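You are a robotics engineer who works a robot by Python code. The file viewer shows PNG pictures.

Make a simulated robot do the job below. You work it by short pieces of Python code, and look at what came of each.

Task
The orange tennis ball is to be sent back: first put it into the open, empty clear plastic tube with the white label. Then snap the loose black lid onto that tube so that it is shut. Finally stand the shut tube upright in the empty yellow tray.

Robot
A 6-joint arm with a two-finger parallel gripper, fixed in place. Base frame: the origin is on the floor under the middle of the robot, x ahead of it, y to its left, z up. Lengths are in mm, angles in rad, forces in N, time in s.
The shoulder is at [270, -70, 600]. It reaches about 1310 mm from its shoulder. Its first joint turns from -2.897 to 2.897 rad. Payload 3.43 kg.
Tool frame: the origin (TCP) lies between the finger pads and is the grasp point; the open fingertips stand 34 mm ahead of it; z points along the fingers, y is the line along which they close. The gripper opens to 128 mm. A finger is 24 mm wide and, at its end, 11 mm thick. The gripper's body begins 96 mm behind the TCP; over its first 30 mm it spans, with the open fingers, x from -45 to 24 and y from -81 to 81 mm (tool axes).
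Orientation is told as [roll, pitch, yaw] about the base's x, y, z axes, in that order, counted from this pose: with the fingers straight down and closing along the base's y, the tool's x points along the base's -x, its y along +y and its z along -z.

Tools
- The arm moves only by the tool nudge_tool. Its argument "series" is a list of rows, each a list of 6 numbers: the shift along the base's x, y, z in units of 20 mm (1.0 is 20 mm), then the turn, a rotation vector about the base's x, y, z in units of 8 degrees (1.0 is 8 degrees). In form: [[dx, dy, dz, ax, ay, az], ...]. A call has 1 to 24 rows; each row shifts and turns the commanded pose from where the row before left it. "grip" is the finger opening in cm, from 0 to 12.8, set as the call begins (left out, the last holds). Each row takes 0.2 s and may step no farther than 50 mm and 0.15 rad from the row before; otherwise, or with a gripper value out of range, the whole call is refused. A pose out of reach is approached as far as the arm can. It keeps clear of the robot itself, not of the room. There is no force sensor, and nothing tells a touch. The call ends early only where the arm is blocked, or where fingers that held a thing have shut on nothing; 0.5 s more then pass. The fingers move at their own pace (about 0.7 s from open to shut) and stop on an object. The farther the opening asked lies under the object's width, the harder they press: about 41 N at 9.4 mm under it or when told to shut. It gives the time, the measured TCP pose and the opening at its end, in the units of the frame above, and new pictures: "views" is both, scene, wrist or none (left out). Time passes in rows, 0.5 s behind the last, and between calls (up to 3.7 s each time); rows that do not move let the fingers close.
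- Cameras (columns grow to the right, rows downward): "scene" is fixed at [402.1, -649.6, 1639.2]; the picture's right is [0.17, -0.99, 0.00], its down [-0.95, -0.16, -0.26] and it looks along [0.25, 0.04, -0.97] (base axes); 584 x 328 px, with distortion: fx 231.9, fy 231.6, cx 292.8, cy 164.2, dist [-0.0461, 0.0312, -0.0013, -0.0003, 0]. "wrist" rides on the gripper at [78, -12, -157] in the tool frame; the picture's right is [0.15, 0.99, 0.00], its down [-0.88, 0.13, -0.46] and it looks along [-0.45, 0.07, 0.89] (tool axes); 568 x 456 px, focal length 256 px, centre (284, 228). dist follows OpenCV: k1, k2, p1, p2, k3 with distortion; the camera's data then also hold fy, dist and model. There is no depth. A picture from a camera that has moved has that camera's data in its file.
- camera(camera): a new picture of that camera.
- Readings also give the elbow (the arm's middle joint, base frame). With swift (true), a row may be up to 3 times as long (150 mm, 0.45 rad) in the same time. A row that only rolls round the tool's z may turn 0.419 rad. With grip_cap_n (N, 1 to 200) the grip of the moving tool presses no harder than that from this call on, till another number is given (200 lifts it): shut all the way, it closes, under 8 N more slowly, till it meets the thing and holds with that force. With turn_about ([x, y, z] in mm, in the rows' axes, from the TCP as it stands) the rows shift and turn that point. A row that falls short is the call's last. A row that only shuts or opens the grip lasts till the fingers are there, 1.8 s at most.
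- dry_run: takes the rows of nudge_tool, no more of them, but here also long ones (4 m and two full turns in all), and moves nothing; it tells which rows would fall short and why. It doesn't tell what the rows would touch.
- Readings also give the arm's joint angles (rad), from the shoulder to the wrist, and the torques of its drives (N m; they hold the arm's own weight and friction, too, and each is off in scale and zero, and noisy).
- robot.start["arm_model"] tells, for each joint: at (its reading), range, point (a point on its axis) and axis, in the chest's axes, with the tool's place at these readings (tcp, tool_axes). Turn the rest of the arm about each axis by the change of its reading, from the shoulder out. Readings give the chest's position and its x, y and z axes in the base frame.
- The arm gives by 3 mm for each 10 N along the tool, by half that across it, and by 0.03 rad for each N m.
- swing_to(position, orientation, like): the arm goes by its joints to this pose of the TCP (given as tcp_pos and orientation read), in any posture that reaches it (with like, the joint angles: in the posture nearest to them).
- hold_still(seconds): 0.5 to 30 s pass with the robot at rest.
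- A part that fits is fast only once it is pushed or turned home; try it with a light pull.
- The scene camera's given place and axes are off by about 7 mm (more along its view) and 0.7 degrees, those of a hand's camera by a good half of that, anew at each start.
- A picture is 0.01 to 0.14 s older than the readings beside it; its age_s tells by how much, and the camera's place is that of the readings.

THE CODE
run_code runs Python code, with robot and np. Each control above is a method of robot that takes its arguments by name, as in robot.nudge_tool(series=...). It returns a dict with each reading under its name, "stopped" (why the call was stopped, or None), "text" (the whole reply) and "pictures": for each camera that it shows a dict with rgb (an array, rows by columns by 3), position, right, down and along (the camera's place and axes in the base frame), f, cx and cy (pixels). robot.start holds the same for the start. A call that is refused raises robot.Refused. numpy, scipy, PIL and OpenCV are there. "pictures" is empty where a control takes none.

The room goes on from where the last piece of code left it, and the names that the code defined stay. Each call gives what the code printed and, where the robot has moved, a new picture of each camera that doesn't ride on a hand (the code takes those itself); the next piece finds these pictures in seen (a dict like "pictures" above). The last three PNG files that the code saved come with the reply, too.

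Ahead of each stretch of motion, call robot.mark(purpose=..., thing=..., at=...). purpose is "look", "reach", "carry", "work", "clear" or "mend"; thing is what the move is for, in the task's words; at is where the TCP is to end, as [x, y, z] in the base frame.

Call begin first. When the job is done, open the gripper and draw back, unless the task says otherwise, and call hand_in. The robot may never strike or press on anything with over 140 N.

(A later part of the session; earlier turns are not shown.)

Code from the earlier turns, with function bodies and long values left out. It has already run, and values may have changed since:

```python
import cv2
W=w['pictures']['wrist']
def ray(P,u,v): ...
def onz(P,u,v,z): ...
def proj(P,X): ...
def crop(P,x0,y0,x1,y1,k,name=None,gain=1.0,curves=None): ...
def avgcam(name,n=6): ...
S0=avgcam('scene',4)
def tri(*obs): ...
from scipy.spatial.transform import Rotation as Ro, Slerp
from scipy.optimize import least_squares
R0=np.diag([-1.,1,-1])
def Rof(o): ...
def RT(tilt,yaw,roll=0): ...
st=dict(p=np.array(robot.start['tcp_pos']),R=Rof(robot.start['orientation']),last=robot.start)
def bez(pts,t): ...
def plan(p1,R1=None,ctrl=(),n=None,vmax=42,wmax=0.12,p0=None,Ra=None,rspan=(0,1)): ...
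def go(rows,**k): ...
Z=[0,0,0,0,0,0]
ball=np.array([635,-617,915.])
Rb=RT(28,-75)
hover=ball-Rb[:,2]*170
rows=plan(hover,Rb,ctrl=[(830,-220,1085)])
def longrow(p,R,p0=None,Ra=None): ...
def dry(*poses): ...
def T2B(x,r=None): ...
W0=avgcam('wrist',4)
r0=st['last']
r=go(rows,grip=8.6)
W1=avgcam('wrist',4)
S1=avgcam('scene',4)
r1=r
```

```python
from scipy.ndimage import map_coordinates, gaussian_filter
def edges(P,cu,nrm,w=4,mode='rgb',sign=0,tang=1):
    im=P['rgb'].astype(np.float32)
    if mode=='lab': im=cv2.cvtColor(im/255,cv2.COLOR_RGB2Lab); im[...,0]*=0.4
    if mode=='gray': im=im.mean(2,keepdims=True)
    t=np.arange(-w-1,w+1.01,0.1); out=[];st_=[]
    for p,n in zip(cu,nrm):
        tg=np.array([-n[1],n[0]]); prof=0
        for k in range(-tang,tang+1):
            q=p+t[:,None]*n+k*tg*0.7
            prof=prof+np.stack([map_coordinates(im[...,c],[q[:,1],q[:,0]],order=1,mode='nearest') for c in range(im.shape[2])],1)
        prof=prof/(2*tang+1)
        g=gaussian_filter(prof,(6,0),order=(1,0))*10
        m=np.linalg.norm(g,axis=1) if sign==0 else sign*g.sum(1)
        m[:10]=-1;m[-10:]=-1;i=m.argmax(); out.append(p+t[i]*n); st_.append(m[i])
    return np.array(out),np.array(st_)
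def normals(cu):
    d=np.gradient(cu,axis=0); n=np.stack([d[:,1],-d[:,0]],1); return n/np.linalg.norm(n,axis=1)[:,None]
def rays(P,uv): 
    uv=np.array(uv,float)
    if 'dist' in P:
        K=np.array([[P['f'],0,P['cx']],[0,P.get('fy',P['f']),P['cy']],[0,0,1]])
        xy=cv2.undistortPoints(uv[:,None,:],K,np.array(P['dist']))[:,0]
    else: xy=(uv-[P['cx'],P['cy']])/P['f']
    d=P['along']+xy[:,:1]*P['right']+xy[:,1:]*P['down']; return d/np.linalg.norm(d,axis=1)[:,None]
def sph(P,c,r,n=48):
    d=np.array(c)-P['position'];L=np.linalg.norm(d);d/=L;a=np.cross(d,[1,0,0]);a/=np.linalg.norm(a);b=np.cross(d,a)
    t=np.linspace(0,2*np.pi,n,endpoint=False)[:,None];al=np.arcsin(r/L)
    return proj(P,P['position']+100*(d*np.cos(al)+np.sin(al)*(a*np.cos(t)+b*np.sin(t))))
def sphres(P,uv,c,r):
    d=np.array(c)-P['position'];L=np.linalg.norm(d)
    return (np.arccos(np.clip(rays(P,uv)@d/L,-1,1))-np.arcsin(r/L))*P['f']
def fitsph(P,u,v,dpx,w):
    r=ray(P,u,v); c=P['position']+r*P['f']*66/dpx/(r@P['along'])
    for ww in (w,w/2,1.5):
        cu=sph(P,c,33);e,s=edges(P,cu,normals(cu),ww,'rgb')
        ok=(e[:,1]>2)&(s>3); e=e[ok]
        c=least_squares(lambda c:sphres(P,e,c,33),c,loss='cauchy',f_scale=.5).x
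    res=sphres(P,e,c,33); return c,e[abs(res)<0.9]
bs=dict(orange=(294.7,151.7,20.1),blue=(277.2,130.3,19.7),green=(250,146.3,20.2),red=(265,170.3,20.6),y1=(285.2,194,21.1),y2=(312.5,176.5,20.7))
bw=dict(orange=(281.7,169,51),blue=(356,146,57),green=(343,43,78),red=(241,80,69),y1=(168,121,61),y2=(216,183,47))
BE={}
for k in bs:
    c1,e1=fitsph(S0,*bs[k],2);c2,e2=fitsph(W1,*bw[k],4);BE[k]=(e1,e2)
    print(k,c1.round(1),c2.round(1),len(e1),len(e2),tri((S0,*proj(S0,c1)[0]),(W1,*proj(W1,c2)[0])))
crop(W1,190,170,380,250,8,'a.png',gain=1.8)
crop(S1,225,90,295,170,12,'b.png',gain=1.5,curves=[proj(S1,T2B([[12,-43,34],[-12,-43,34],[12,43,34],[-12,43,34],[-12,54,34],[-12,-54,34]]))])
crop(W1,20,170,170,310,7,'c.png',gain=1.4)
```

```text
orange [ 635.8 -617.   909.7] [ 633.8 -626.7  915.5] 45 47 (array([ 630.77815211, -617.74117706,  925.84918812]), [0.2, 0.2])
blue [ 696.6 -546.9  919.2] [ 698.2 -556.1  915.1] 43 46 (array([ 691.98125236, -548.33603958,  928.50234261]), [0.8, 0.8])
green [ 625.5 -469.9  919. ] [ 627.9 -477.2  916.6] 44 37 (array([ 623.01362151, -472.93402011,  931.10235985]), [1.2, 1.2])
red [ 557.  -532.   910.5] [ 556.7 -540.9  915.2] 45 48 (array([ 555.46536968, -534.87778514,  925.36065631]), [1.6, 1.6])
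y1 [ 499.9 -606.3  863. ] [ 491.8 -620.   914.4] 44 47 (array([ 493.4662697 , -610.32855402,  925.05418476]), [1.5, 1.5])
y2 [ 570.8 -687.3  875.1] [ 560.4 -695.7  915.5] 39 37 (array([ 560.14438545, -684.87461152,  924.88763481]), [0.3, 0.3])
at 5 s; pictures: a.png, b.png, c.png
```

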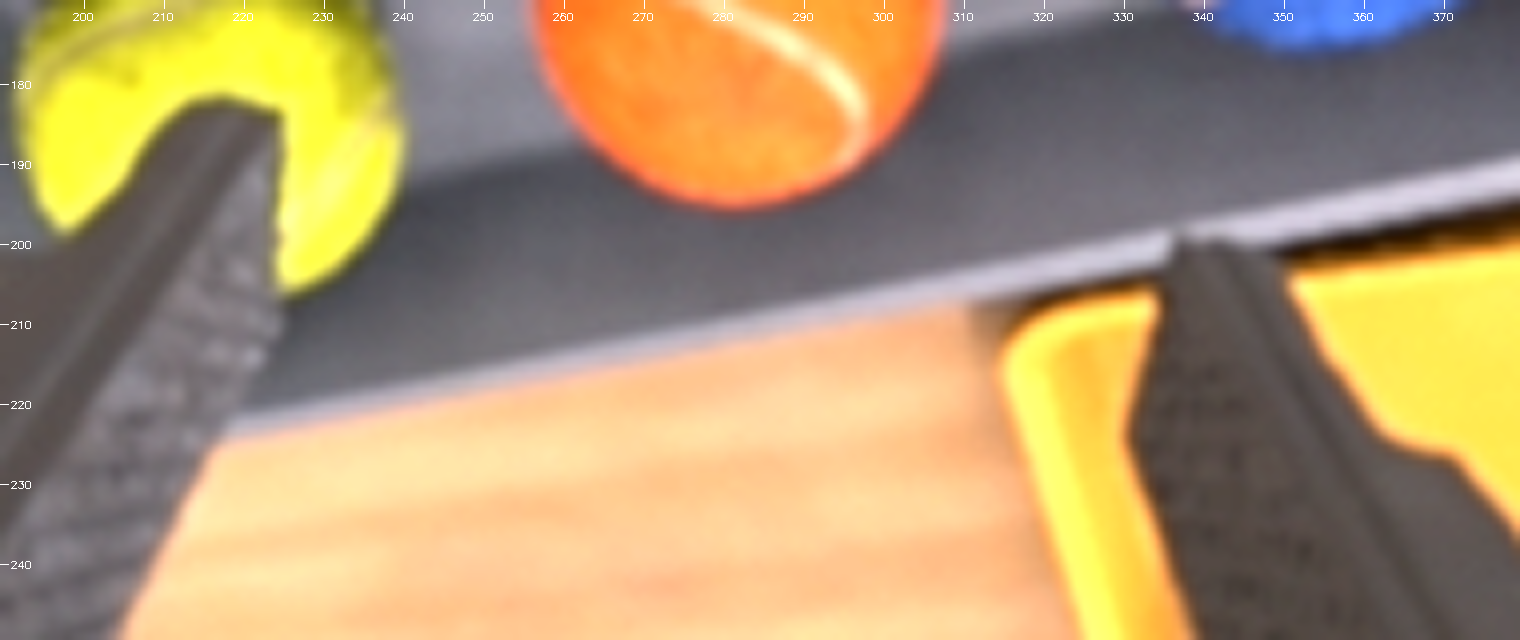

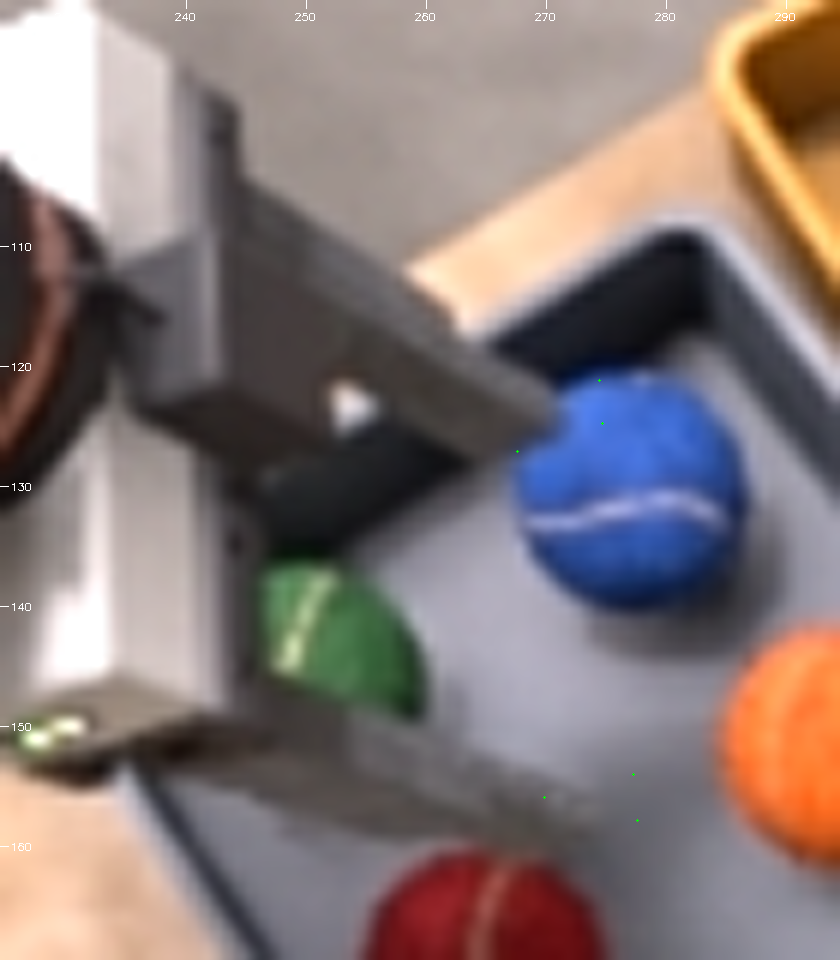

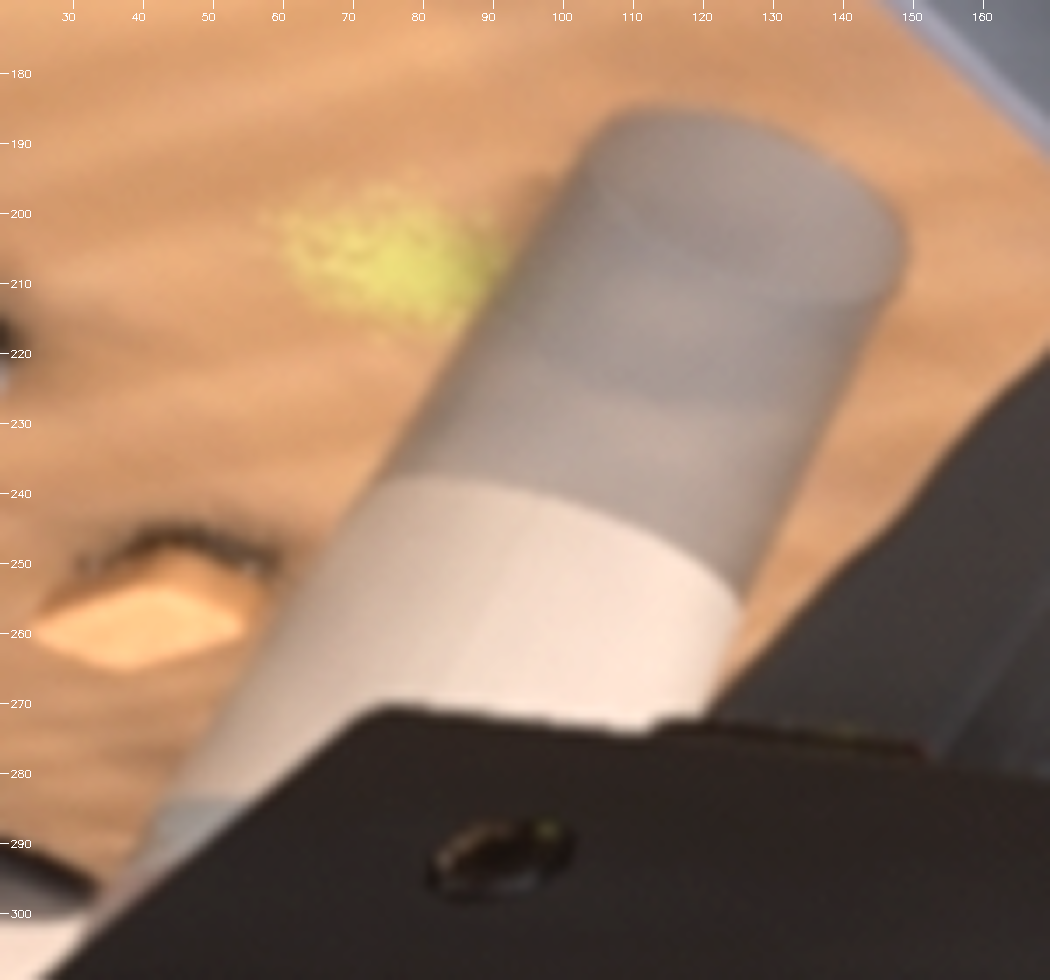

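```python
def corr(P,x):
    Q=dict(P); A=np.stack([P['right'],P['down'],P['along']],1)
    U,_,Vt=np.linalg.svd(A);A=U@Vt
    Q['position']=P['position']+A@x[:3]; A=A@Ro.from_rotvec(np.radians(x[3:6])).as_matrix()
    Q['right'],Q['down'],Q['along']=A.T; return Q
def circ(c,r,a0=0,a1=360,n=60):
    t=np.radians(np.linspace(a0,a1,n)); return np.array(c,float)+r*np.stack([np.cos(t),np.sin(t),0*t],1)
def circres(P,uv,c,r,Rm=None):
    X=circ([0,0,0],r,0,360,241)
    if Rm is not None: X=X@Rm.T
    cu=proj(P,X+np.array(c)); n=normals(cu)
    i=((uv[:,None,:]-cu[None])**2).sum(2).argmin(1); return ((uv-cu[i])*n[i]).sum(1)
def sideres(P,uv,cxy,r):
    d=rays(P,uv); h=np.linalg.norm(d[:,:2],axis=1); dh=d[:,:2]/h[:,None]; v=np.array(cxy)-P['position'][:2]
    off=np.abs(dh[:,0]*v[1]-dh[:,1]*v[0]); return (off-r)/((dh@v)/h)*P['f']
def sides(P,cxy,r,z0,z1,n=20):
    v=np.array(cxy)-P['position'][:2];L=np.linalg.norm(v);v/=L;t=np.array([-v[1],v[0]]);s=r/L
    return [proj(P,[[*(np.array(cxy)+r*(sg*np.sqrt(1-s*s)*t-s*v)),z] for z in np.linspace(z0,z1,n)]) for sg in (1,-1)]
par=dict(sc=np.zeros(6),wc=np.zeros(6),bz=np.array([915.]),br=np.array([33.]),pw=np.array([11.5]))
bcs={}
for k in bs:
    c1,_=fitsph(S0,*bs[k],2); bcs[k]=proj(S0,c1)[0]; par[k]=fitsph(W1,*bw[k],4)[0][:2]
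terms={}
terms['prior']=lambda p:np.r_[p['sc']/[5,5,9,.5,.5,.5],p['wc']/[3,3,4,.3,.3,.3],(p['br']-33)/1,(p['pw']-11.5)/1]
terms['ballsS']=lambda p:np.concatenate([(proj(corr(S0,p['sc']),[*p[k],p['bz'][0]])[0]-bcs[k])/.3 for k in bs])
terms['ballsW']=lambda p:np.concatenate([sphres(corr(W1,p['wc']),BE[k][1],[*p[k],p['bz'][0]],p['br'][0])/1. for k in bs])
def tipterm(Wk,rk,uv):
    g=rk['finger_gap']/2
    return lambda p:((proj(corr(Wk,p['wc']),T2B([[p['pw'][0],-g,34],[-p['pw'][0],-g,34],[p['pw'][0],g,34],[-p['pw'][0],g,34]],rk))-uv)/.8).ravel()
terms['t0']=tipterm(W0,r0,[(198,179.3),(198,206),(361.5,202.8),(353,228)])
terms['t1']=tipterm(W1,r1,[(225,183.7),(224.6,210),(336.3,198.8),(330.2,224.5)])
terms['ts1']=lambda p:((proj(corr(S1,p['sc']),T2B([[-11.5,43,34],[-11.5,-43,34]],r1))-[(271.7,125.7),(274.3,155.3)])/.8).ravel()
def solve(verbose=True):
    keys=list(par);sz=np.cumsum([0]+[len(par[k]) for k in keys])
    un=lambda x:{k:x[sz[i]:sz[i+1]] for i,k in enumerate(keys)}
    s=least_squares(lambda x:np.concatenate([f(un(x)) for f in terms.values()]),np.concatenate([par[k] for k in keys]).astype(float),loss='soft_l1',x_scale='jac',diff_step=None)
    par.update(un(s.x)); sd=un(np.sqrt(np.diag(np.linalg.pinv(s.jac.T@s.jac))))
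    if verbose:
        for k in keys: print(k,par[k].round(2),'+-',sd[k].round(2))
        print({k:round(float(np.sqrt(np.mean(f(par)**2))),2) for k,f in terms.items()})
solve()
Sc=corr(S0,par['sc']);Wc=corr(W1,par['wc'])
print(tri((Sc,354.5,230),(Wc,126,198.5)))
tb=tri((Sc,354.5,230),(Wc,126,198.5))[0]
crop(Wc,20,170,170,310,7,'c.png',gain=1.4,curves=[proj(Wc,circ(tb,39)),*sides(Wc,tb[:2],39,880,1085),proj(Wc,circ(tb+[0,0,100],39))])
crop(Sc,330,205,405,260,14,'b.png',gain=1.4,curves=[proj(Sc,circ(tb,39)),proj(Sc,circ(tb+[0,0,200],39))])
```

```text
sc [ 3.58 -1.35  2.06  0.22  0.36  0.14] +- [4.79 3.98 5.96 0.32 0.43 0.33]
wc [ 4.42  1.17  2.75 -0.02  0.14 -0.07] +- [1.16 0.95 0.96 0.25 0.29 0.21]
bz [917.88] +- [2.5]
br [32.57] +- [0.33]
pw [11.29] +- [0.38]
orange [ 638.76 -624.71] +- [1.   2.05]
blue [ 701.96 -554.61] +- [1.52 1.48]
green [ 632.79 -477.46] +- [0.92 0.91]
red [ 562.4  -540.02] +- [0.6  1.34]
y1 [ 498.92 -617.19] +- [1.06 2.06]
y2 [ 566.51 -692.91] +- [0.95 2.7 ]
{'prior': 0.58, 'ballsS': 0.6, 'ballsW': 0.33, 't0': 0.96, 't1': 1.01, 'ts1': 0.29}
(array([ 423.45804596, -851.43110864,  878.0587821 ]), [2.1, 2.1])
at 5 s; pictures: c.png, b.png
```

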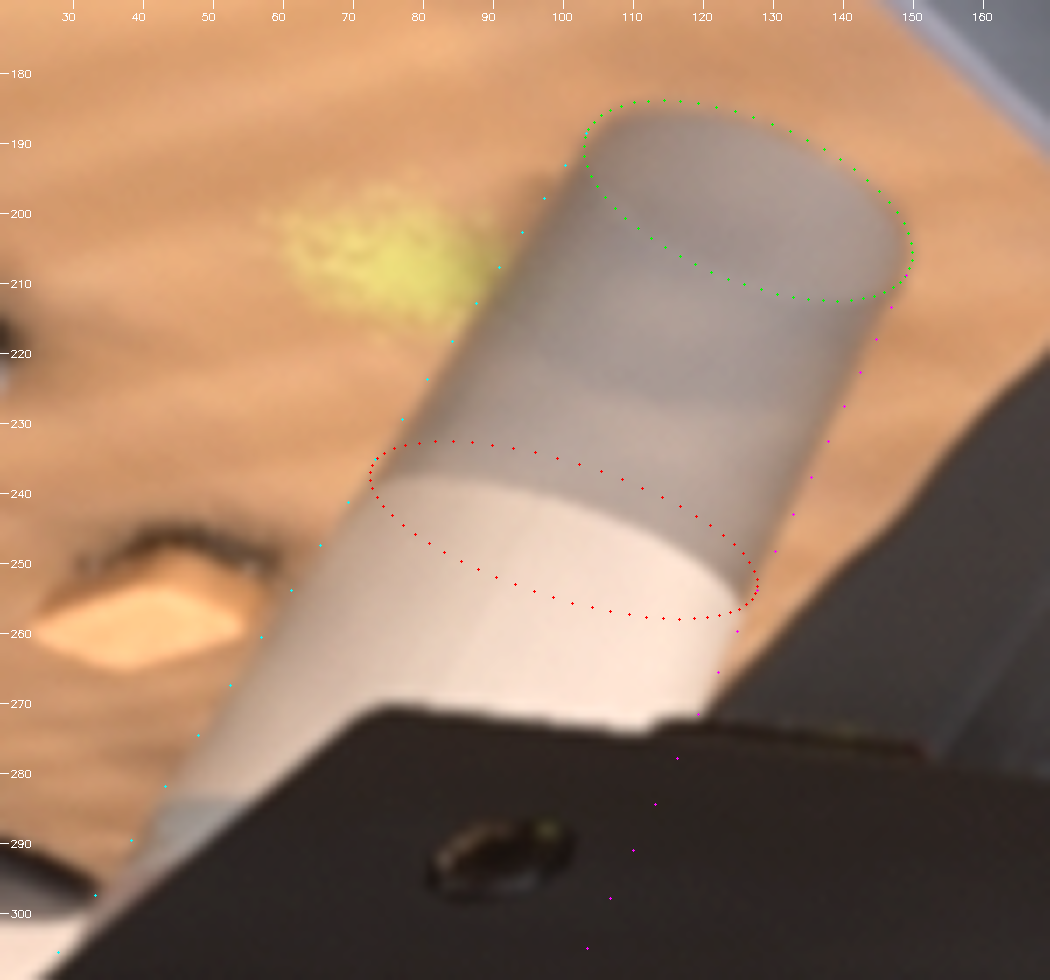

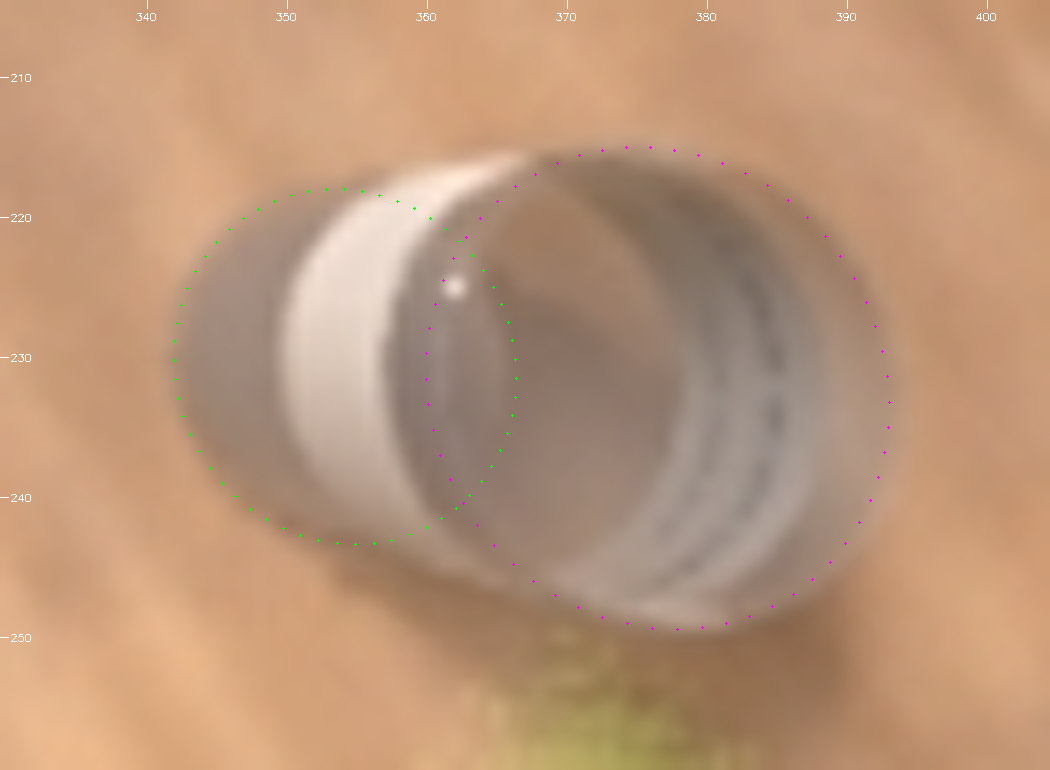

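```python
ball=np.array([638.8,-625,917.])
pg=ball-Rb[:,2]*21-[0,0,1]
robot.mark(purpose='reach',thing='orange tennis ball',at=list(map(float,pg.round())))
r=go(plan(pg,ctrl=[pg-Rb[:,2]*80],n=8))
W2=avgcam('wrist',4); r2=r
Wc=corr(W2,par['wc'])
cu=sph(Wc,ball,32.7);e,s=edges(W2,cu,normals(cu),8)
c=least_squares(lambda c:sphres(Wc,e,c,32.6),ball,loss='cauchy',f_scale=.5).x
def B2T(x,r=None):
    r=st['last'] if r is None else r
    return (np.array(x)-r['tcp_pos'])@Rof(r['orientation'])
print(c,B2T(c))
crop(W2,0,0,568,340,3,'w.png',curves=[cu,e])
```

```text
time: 7.2
tcp_pos: [635.1, -615.0, 934.5]
orientation: [0.002, -0.493, -1.304]
finger_gap: 86.1
joint angles: [0.913, 0.014, 0.0, 1.674, -0.215, 1.002, 0.468]
joint torques: [-1.01, -15.43, 2.1, -12.26, -0.29, -0.7, -0.2]
elbow: [300.6, -110.4, 1170.5]
joints allow a turn about the tool's z of: [2.443, -3.491]
 stopped: None
cmd [ 636.2 -615.5  934.5] meas-cmd [-1.1  0.5 -0. ] rot err [-0.0037 -0.0028  0.0059]
[ 640.09320056 -627.27635275  916.12584043] [-2.89554186  1.5351452  22.41673025]
at 7 s; pictures: scene, w.png
```

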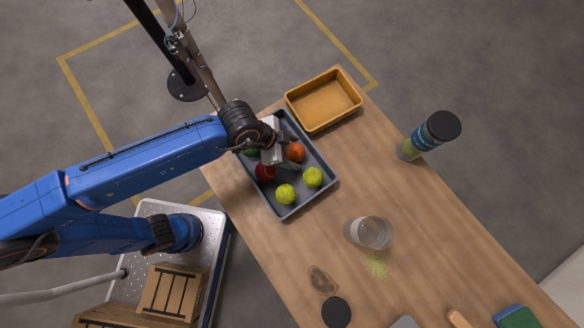

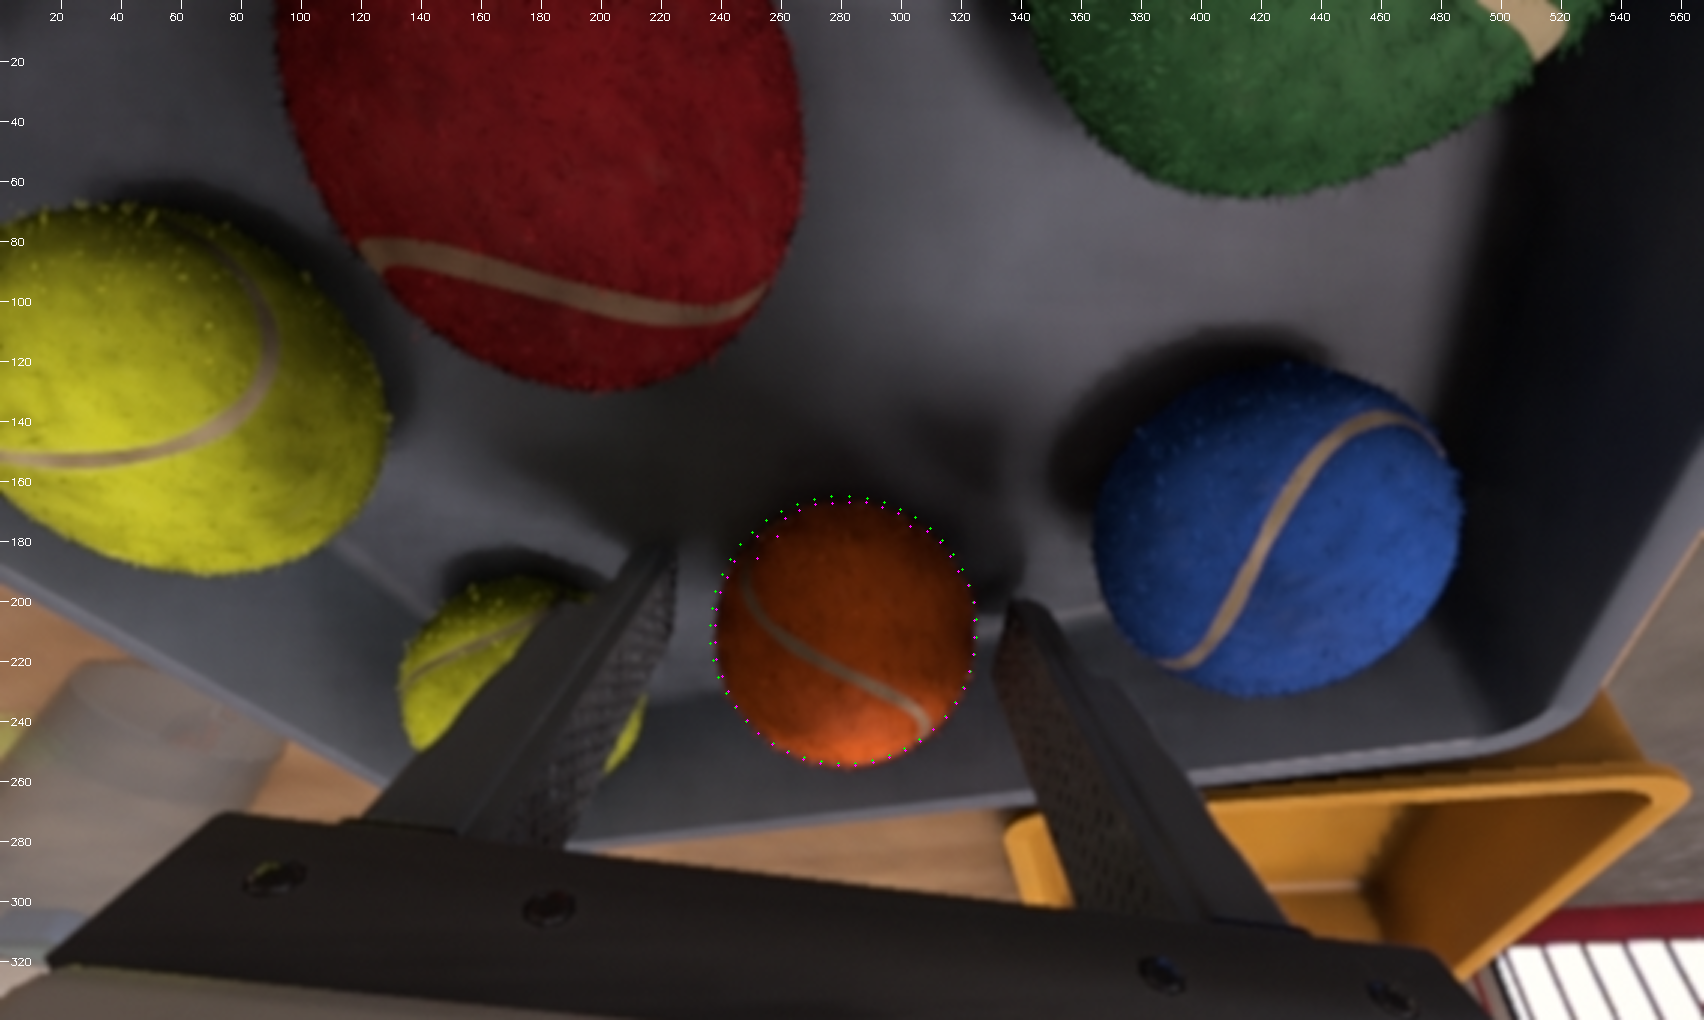

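```python
r=go([Z],grip=0,grip_cap_n=20)
W3=avgcam('wrist',3); r3=r
Rt=RT(28,-79)
ph=np.array([423,-850,1152.])-Rt@[-2,0,22]
rows=plan(ph,Rt,ctrl=[(636,-610,1130),(570,-680,1195)],n=14)
pp=st['p']+np.cumsum(np.array(rows)[:,:3]*20,0)
for p in pp: print(p.round(),np.hypot(*(p[:2]-[423,-850])).round())
print(robot.dry_run(series=rows)['text'])
crop(W3,140,120,420,320,4,'w.png',gain=1.5)
```

```text
time: 9.1
tcp_pos: [635.6, -615.4, 935.0]
orientation: [-0.005, -0.492, -1.302]
finger_gap: 55.4
joint angles: [0.909, 0.016, 0.0, 1.672, -0.222, 1.005, 0.469]
joint torques: [-0.4, -15.57, 2.35, -12.2, -0.25, -0.84, -0.25]
elbow: [302.9, -113.7, 1171.8]
joints allow a turn about the tool's z of: [2.443, -3.491]
 stopped: None
cmd [ 636.2 -615.5  934.5] meas-cmd [-0.6  0.1  0.5] rot err [-0.0043  0.0034  0.0046]
[ 636. -615.  941.] 317.0
[ 636. -615.  961.] 317.0
[ 634. -616.  995.] 315.0
[ 628. -622. 1038.] 307.0
[ 617. -632. 1078.] 292.0
[ 600. -649. 1114.] 268.0
[ 577. -673. 1142.] 235.0
[ 550. -701. 1160.] 196.0
[ 521. -731. 1171.] 154.0
[ 492. -763. 1175.] 111.0
[ 462. -794. 1175.] 68.0
[ 439. -819. 1173.] 35.0
[ 425. -833. 1171.] 17.0
[ 421. -838. 1170.] 12.0
every row is in reach
at 9 s; pictures: scene, w.png
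```

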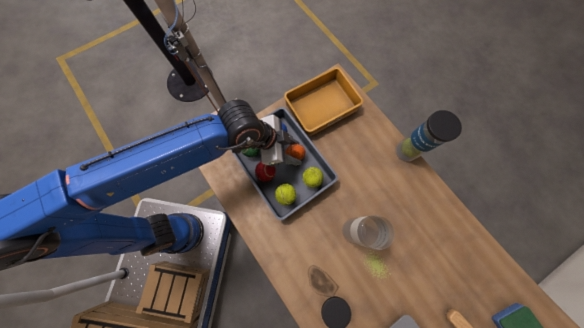

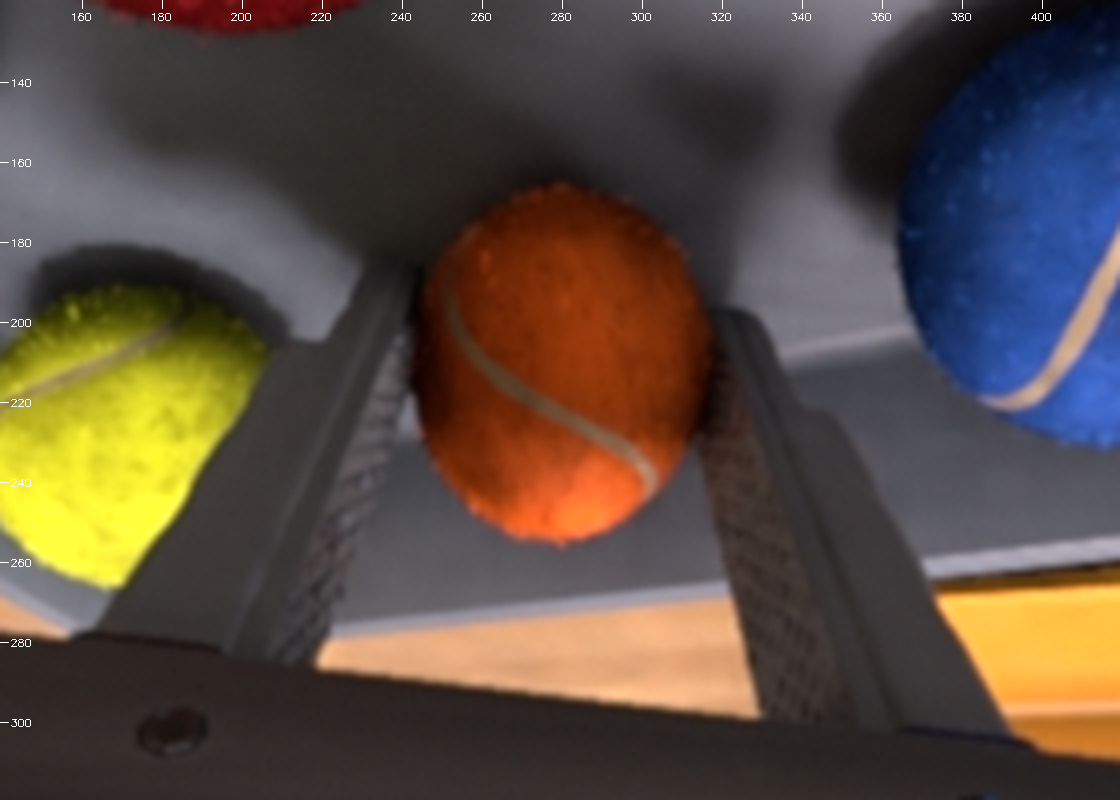

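```python
robot.mark(purpose='carry',thing='orange tennis ball',at=[421,-838,1130])
r=go(rows)
W4=avgcam('wrist',6); S4=avgcam('scene',4); r4=r
Wc=corr(W4,par['wc'])
crop(W4,0,0,568,340,3,'w.png',gain=1.2)
crop(W4,200,20,380,270,5,'a.png',gain=1.3,curves=[proj(Wc,circ([423,-850,1090],37)),proj(Wc,circ([423,-850,880],37))])
crop(S4,320,180,440,290,8,'b.png',gain=1.3)
```

```text
time: 12.3
tcp_pos: [419.7, -837.2, 1174.5]
orientation: [0.001, -0.492, -1.374]
finger_gap: 46.4
joint angles: [1.382, 0.396, 0.0, 0.639, 0.005, 1.613, -0.003]
joint torques: [-0.81, -27.82, 2.19, -9.67, -0.01, -1.01, -0.19]
elbow: [315.4, -328.7, 1114.8]
joints allow a turn about the tool's z of: [2.967, -2.967]
 stopped: None
cmd [ 420.7 -838.1 1170.5] meas-cmd [-1.   0.9  4. ] rot err [-0.0031 -0.0015  0.0053]
at 12 s; pictures: scene, w.png, a.png, b.png
```

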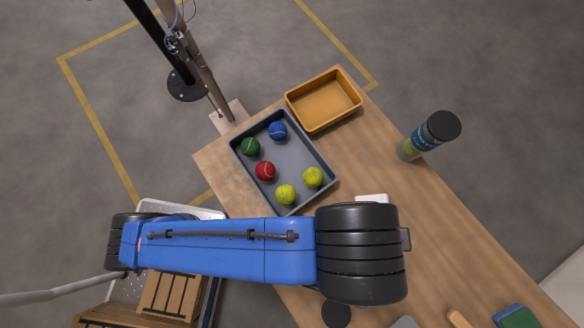

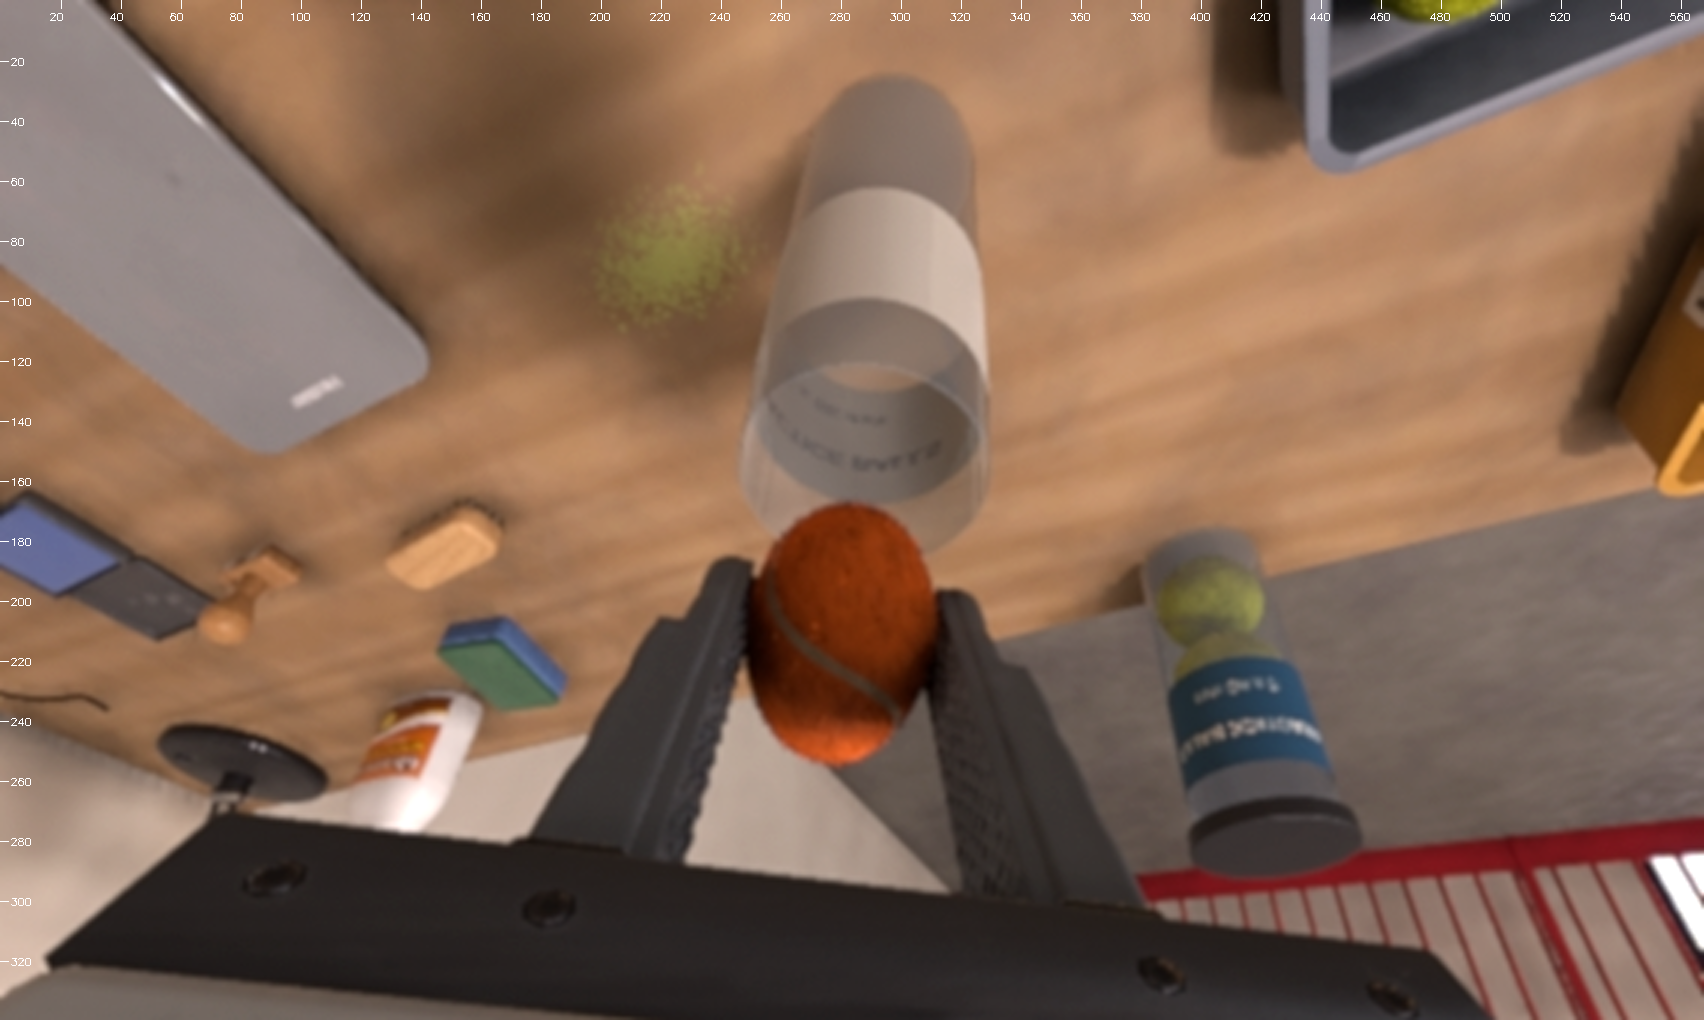

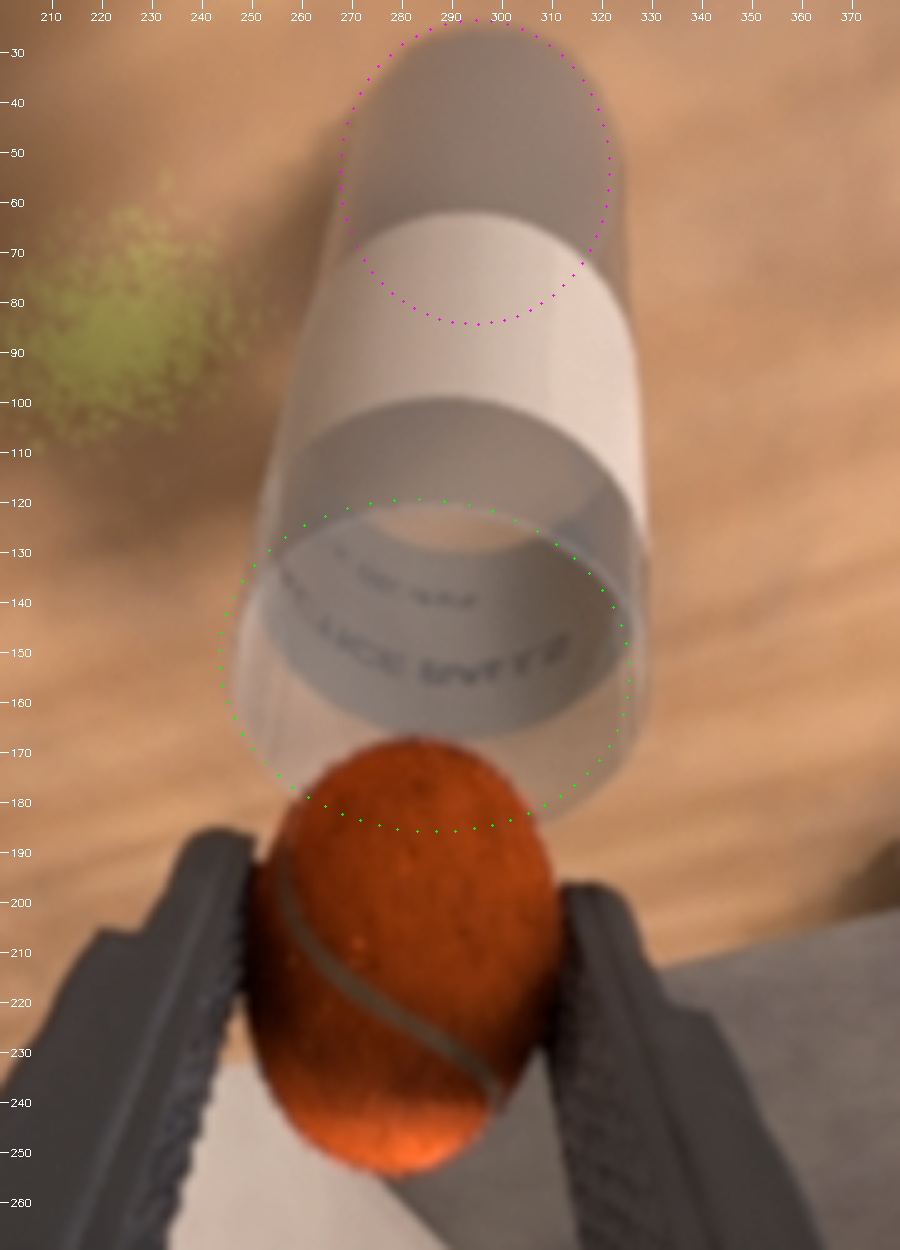

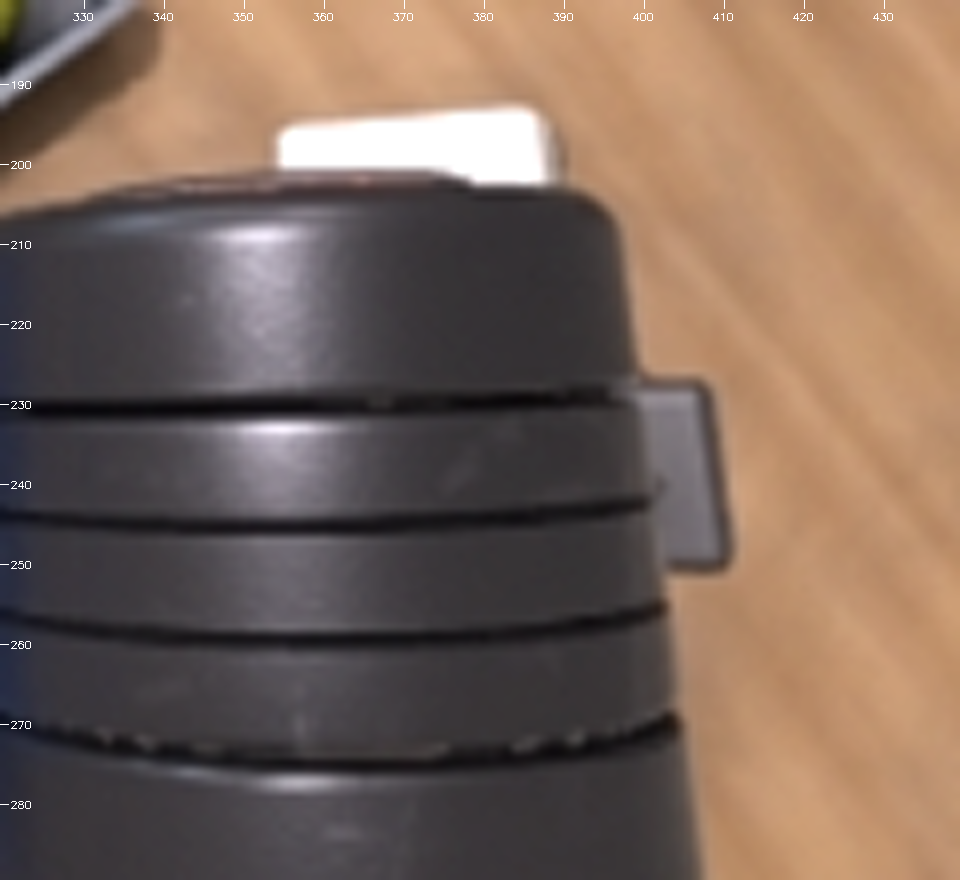

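```python
par.update(tc=np.array([426,-851.]),tr=np.array([37.]),tz=np.array([881.,990,1053,1090]))
def camof(P,p): return corr(P,p['sc'] if 'dist' in P else p['wc'])
def arc(P,c,r,a0,a1,n=25):
    # angles counted from the direction toward the camera
    v=P['position'][:2]-np.array(c)[:2]; b=np.degrees(np.arctan2(v[1],v[0])); return proj(P,circ(c,r,b+a0,b+a1,n))
def ridge(P,cu,w=2.5):
    im=P['rgb'].astype(np.float32).mean(2); t=np.arange(-w-3,w+3.01,.1); out=[]
    for p,n in zip(cu,normals(cu)):
        tg=np.array([-n[1],n[0]]);prof=sum(map_coordinates(im,((p+t[:,None]*n+k*tg*.7).T)[::-1],order=1) for k in (-2,-1,0,1,2))
        g=-gaussian_filter(prof,8,order=2);g[:30]=-1e9;g[-30:]=-1e9;out.append(p+t[g.argmax()]*n)
    return np.array(out)
TE={}
def grabtube(w):
    TE.clear()
    spec={'W4':(W4,[(0,-70,70),(1,-70,70),(2,-70,70),(2,100,160),(2,-160,-100),(1,155,205),(3,90,135),(3,-135,-90)]),
          'W1':(W1,[(0,-80,80),(1,-65,65)]),
          'S0':(S0,[(0,-60,60),(1,-50,50),(2,-50,50),(3,120,240),(1,130,230)])}
    for k,(P,L) in spec.items():
        Q=camof(P,par);o=[]
        for i,a0,a1 in L:
            cu=arc(Q,[*par['tc'],par['tz'][i]],par['tr'][0],a0,a1,max(6,int((a1-a0)/(6 if k=='W4' else 12))))
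            e,s=edges(P,cu,normals(cu),w if k!='S0' else 1.5,'lab' if i in(0,3) else 'rgb');o.append((i,e))
        if k!='S0':
            for cu in sides(Q,par['tc'],par['tr'][0],900,1050 if k=='W4' else 1000,12):
                e,s=edges(P,cu,normals(cu),w,'lab');o.append((-1,e))
        TE[k]=(P,o)
def tubeterm(k):
    def f(p):
        P,o=TE[k];Q=camof(P,p)
        return np.concatenate([sideres(Q,e,p['tc'],p['tr'][0]) if i<0 else circres(Q,e,[*p['tc'],p['tz'][i]],p['tr'][0]) for i,e in o])/0.8
    return f
for k in ('W4','W1','S0'): terms['tube'+k]=tubeterm(k)
# balls in the second wrist view
BE2={}
Wc=camof(W2,par)
for k in ('orange','blue','red','y1'):
    cu=sph(Wc,[*par[k],par['bz'][0]],32.7);e,s=edges(W2,cu,normals(cu),8);ok=(cu[:,1]>10)&(cu[:,0]>10)&(s>3);e=e[ok]
    c=least_squares(lambda c:sphres(Wc,e,c,32.6),[*par[k],par['bz'][0]],loss='cauchy',f_scale=.5).x
    BE2[k]=e[abs(sphres(Wc,e,c,32.6))<1];print(k,c.round(1),par[k].round(1))
terms['ballsW2']=lambda p:np.concatenate([sphres(camof(W2,p),BE2[k],[*p[k],p['bz'][0]],p['br'][0])/2. for k in BE2])
grabtube(4);solve(False);grabtube(2)
rim4=ridge(W4,arc(camof(W4,par),[*par['tc'],par['tz'][3]],par['tr'][0]-.7,-65,65,22))
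terms['rim4']=lambda p:circres(camof(W4,p),rim4,[*p['tc'],p['tz'][3]],p['tr'][0]-.7)/.8
solve()
def showtube(P,box,k,name,extra=[]):
    Q=camof(P,par); crop(P,*box,k,name,gain=1.3,curves=[np.concatenate([proj(Q,circ([*par['tc'],z],par['tr'][0])) for z in par['tz']]),*extra])
showtube(W4,(220,15,350,200),6,'a.png',[np.concatenate([e for _,e in TE['W4'][1]]),rim4])
showtube(W1,(20,170,170,310),6,'b.png',[np.concatenate([e for _,e in TE['W1'][1]])])
showtube(S0,(330,205,405,260),12,'c.png',[np.concatenate([e for _,e in TE['S0'][1]])])
```

```text
orange [ 640.1 -627.4  916.1] [ 638.8 -624.7]
blue [ 703.5 -557.5  916.1] [ 702.  -554.6]
red [ 563.7 -542.4  916.6] [ 562.4 -540. ]
y1 [ 499.5 -620.1  915.7] [ 498.9 -617.2]
sc [ 6.75 -3.1   3.43  0.1   0.27 -0.14] +- [3.84 3.31 1.55 0.26 0.3  0.16]
wc [ 3.15 -0.02  2.27 -0.35  0.49 -0.22] +- [0.37 0.48 0.91 0.08 0.07 0.06]
bz [915.98] +- [0.89]
br [32.82] +- [0.12]
pw [11.33] +- [0.38]
orange [ 640.07 -627.12] +- [0.47 0.99]
blue [ 703.21 -556.21] +- [0.61 0.85]
green [ 632.96 -478.23] +- [0.49 0.79]
red [ 562.54 -541.96] +- [0.4  0.82]
y1 [ 499.16 -620.04] +- [0.49 0.98]
y2 [ 567.71 -696.25] +- [0.52 1.27]
tc [ 426.36 -851.8 ] +- [0.38 0.82]
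tr [38.74] +- [0.12]
tz [ 882.9   987.9  1057.83 1089.73] +- [1.18 0.89 0.87 0.84]
{'prior': 0.79, 'ballsS': 0.86, 'ballsW': 0.36, 't0': 0.89, 't1': 1.12, 'ts1': 0.71, 'tubeW4': 0.68, 'tubeW1': 0.79, 'tubeS0': 0.4, 'ballsW2': 0.32, 'rim4': 0.76}
at 12 s; pictures: a.png, b.png, c.png
```

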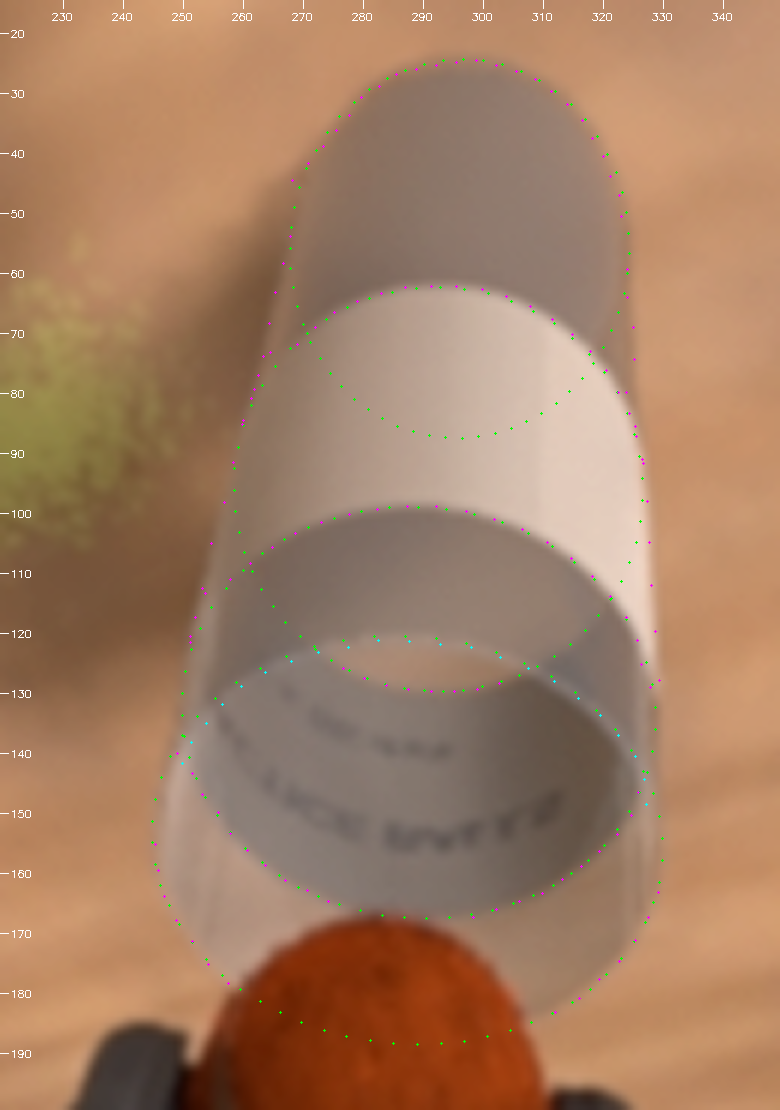

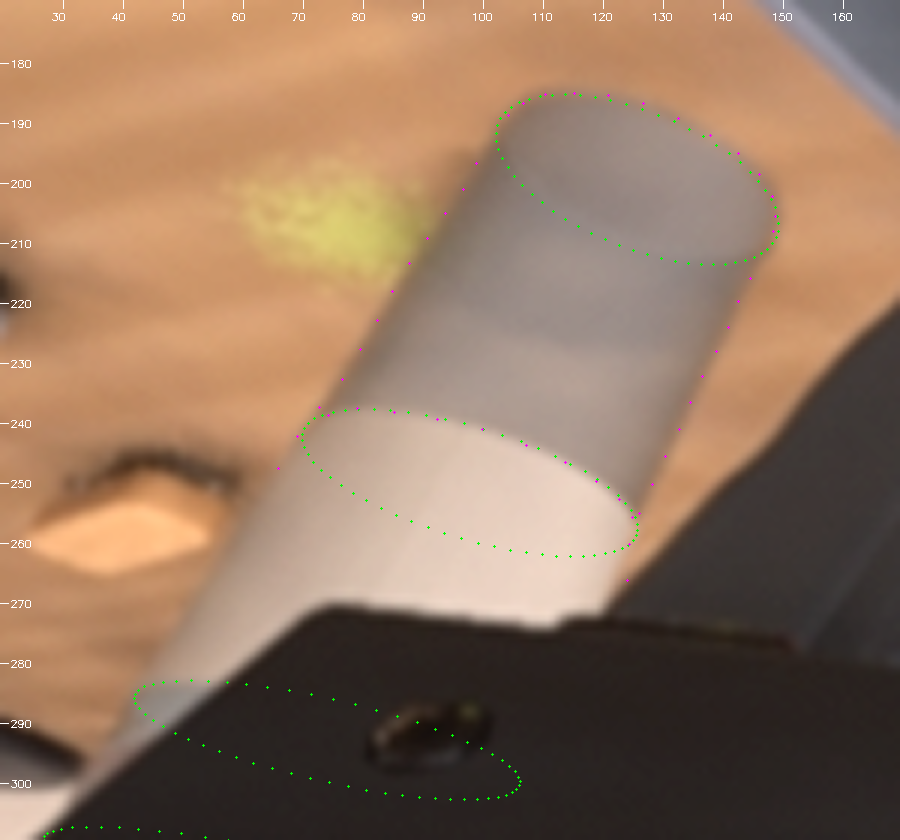

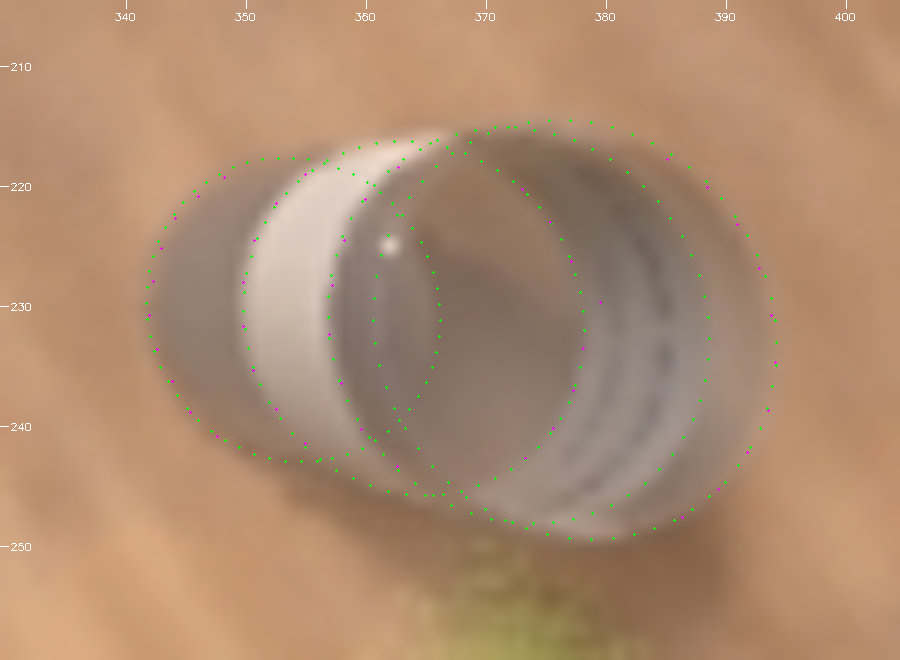

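```python
p=np.array([426.6,-852,0])-Rt@[-2.5,0,22]; p[2]=1129.5; p[:2]+=[.7,-.4]
robot.mark(purpose='carry',thing='orange tennis ball',at=list(map(float,p.round())))
r=go(plan(p,n=4))
W5=avgcam('wrist',6); r5=r
print(T2B([-2.5,0,22]))
showtube(W5,(200,15,370,270),4,'a.png')
```

```text
time: 13.4
tcp_pos: [423.7, -839.5, 1131.6]
orientation: [0.001, -0.493, -1.374]
finger_gap: 46.4
joint angles: [1.375, 0.335, 0.0, 0.838, 0.002, 1.475, 0.0]
joint torques: [-0.17, -26.17, 2.19, -10.86, 0.06, -0.9, -0.28]
elbow: [312.4, -296.2, 1124.7]
joints allow a turn about the tool's z of: [2.967, -2.967]
 stopped: None
cmd [ 424.9 -840.1 1129.5] meas-cmd [-1.2  0.6  2.1] rot err [-0.0041 -0.0017  0.0053]
[[ 426.18801964 -851.86646263 1113.40301233]]
at 13 s; pictures: scene, a.png
```

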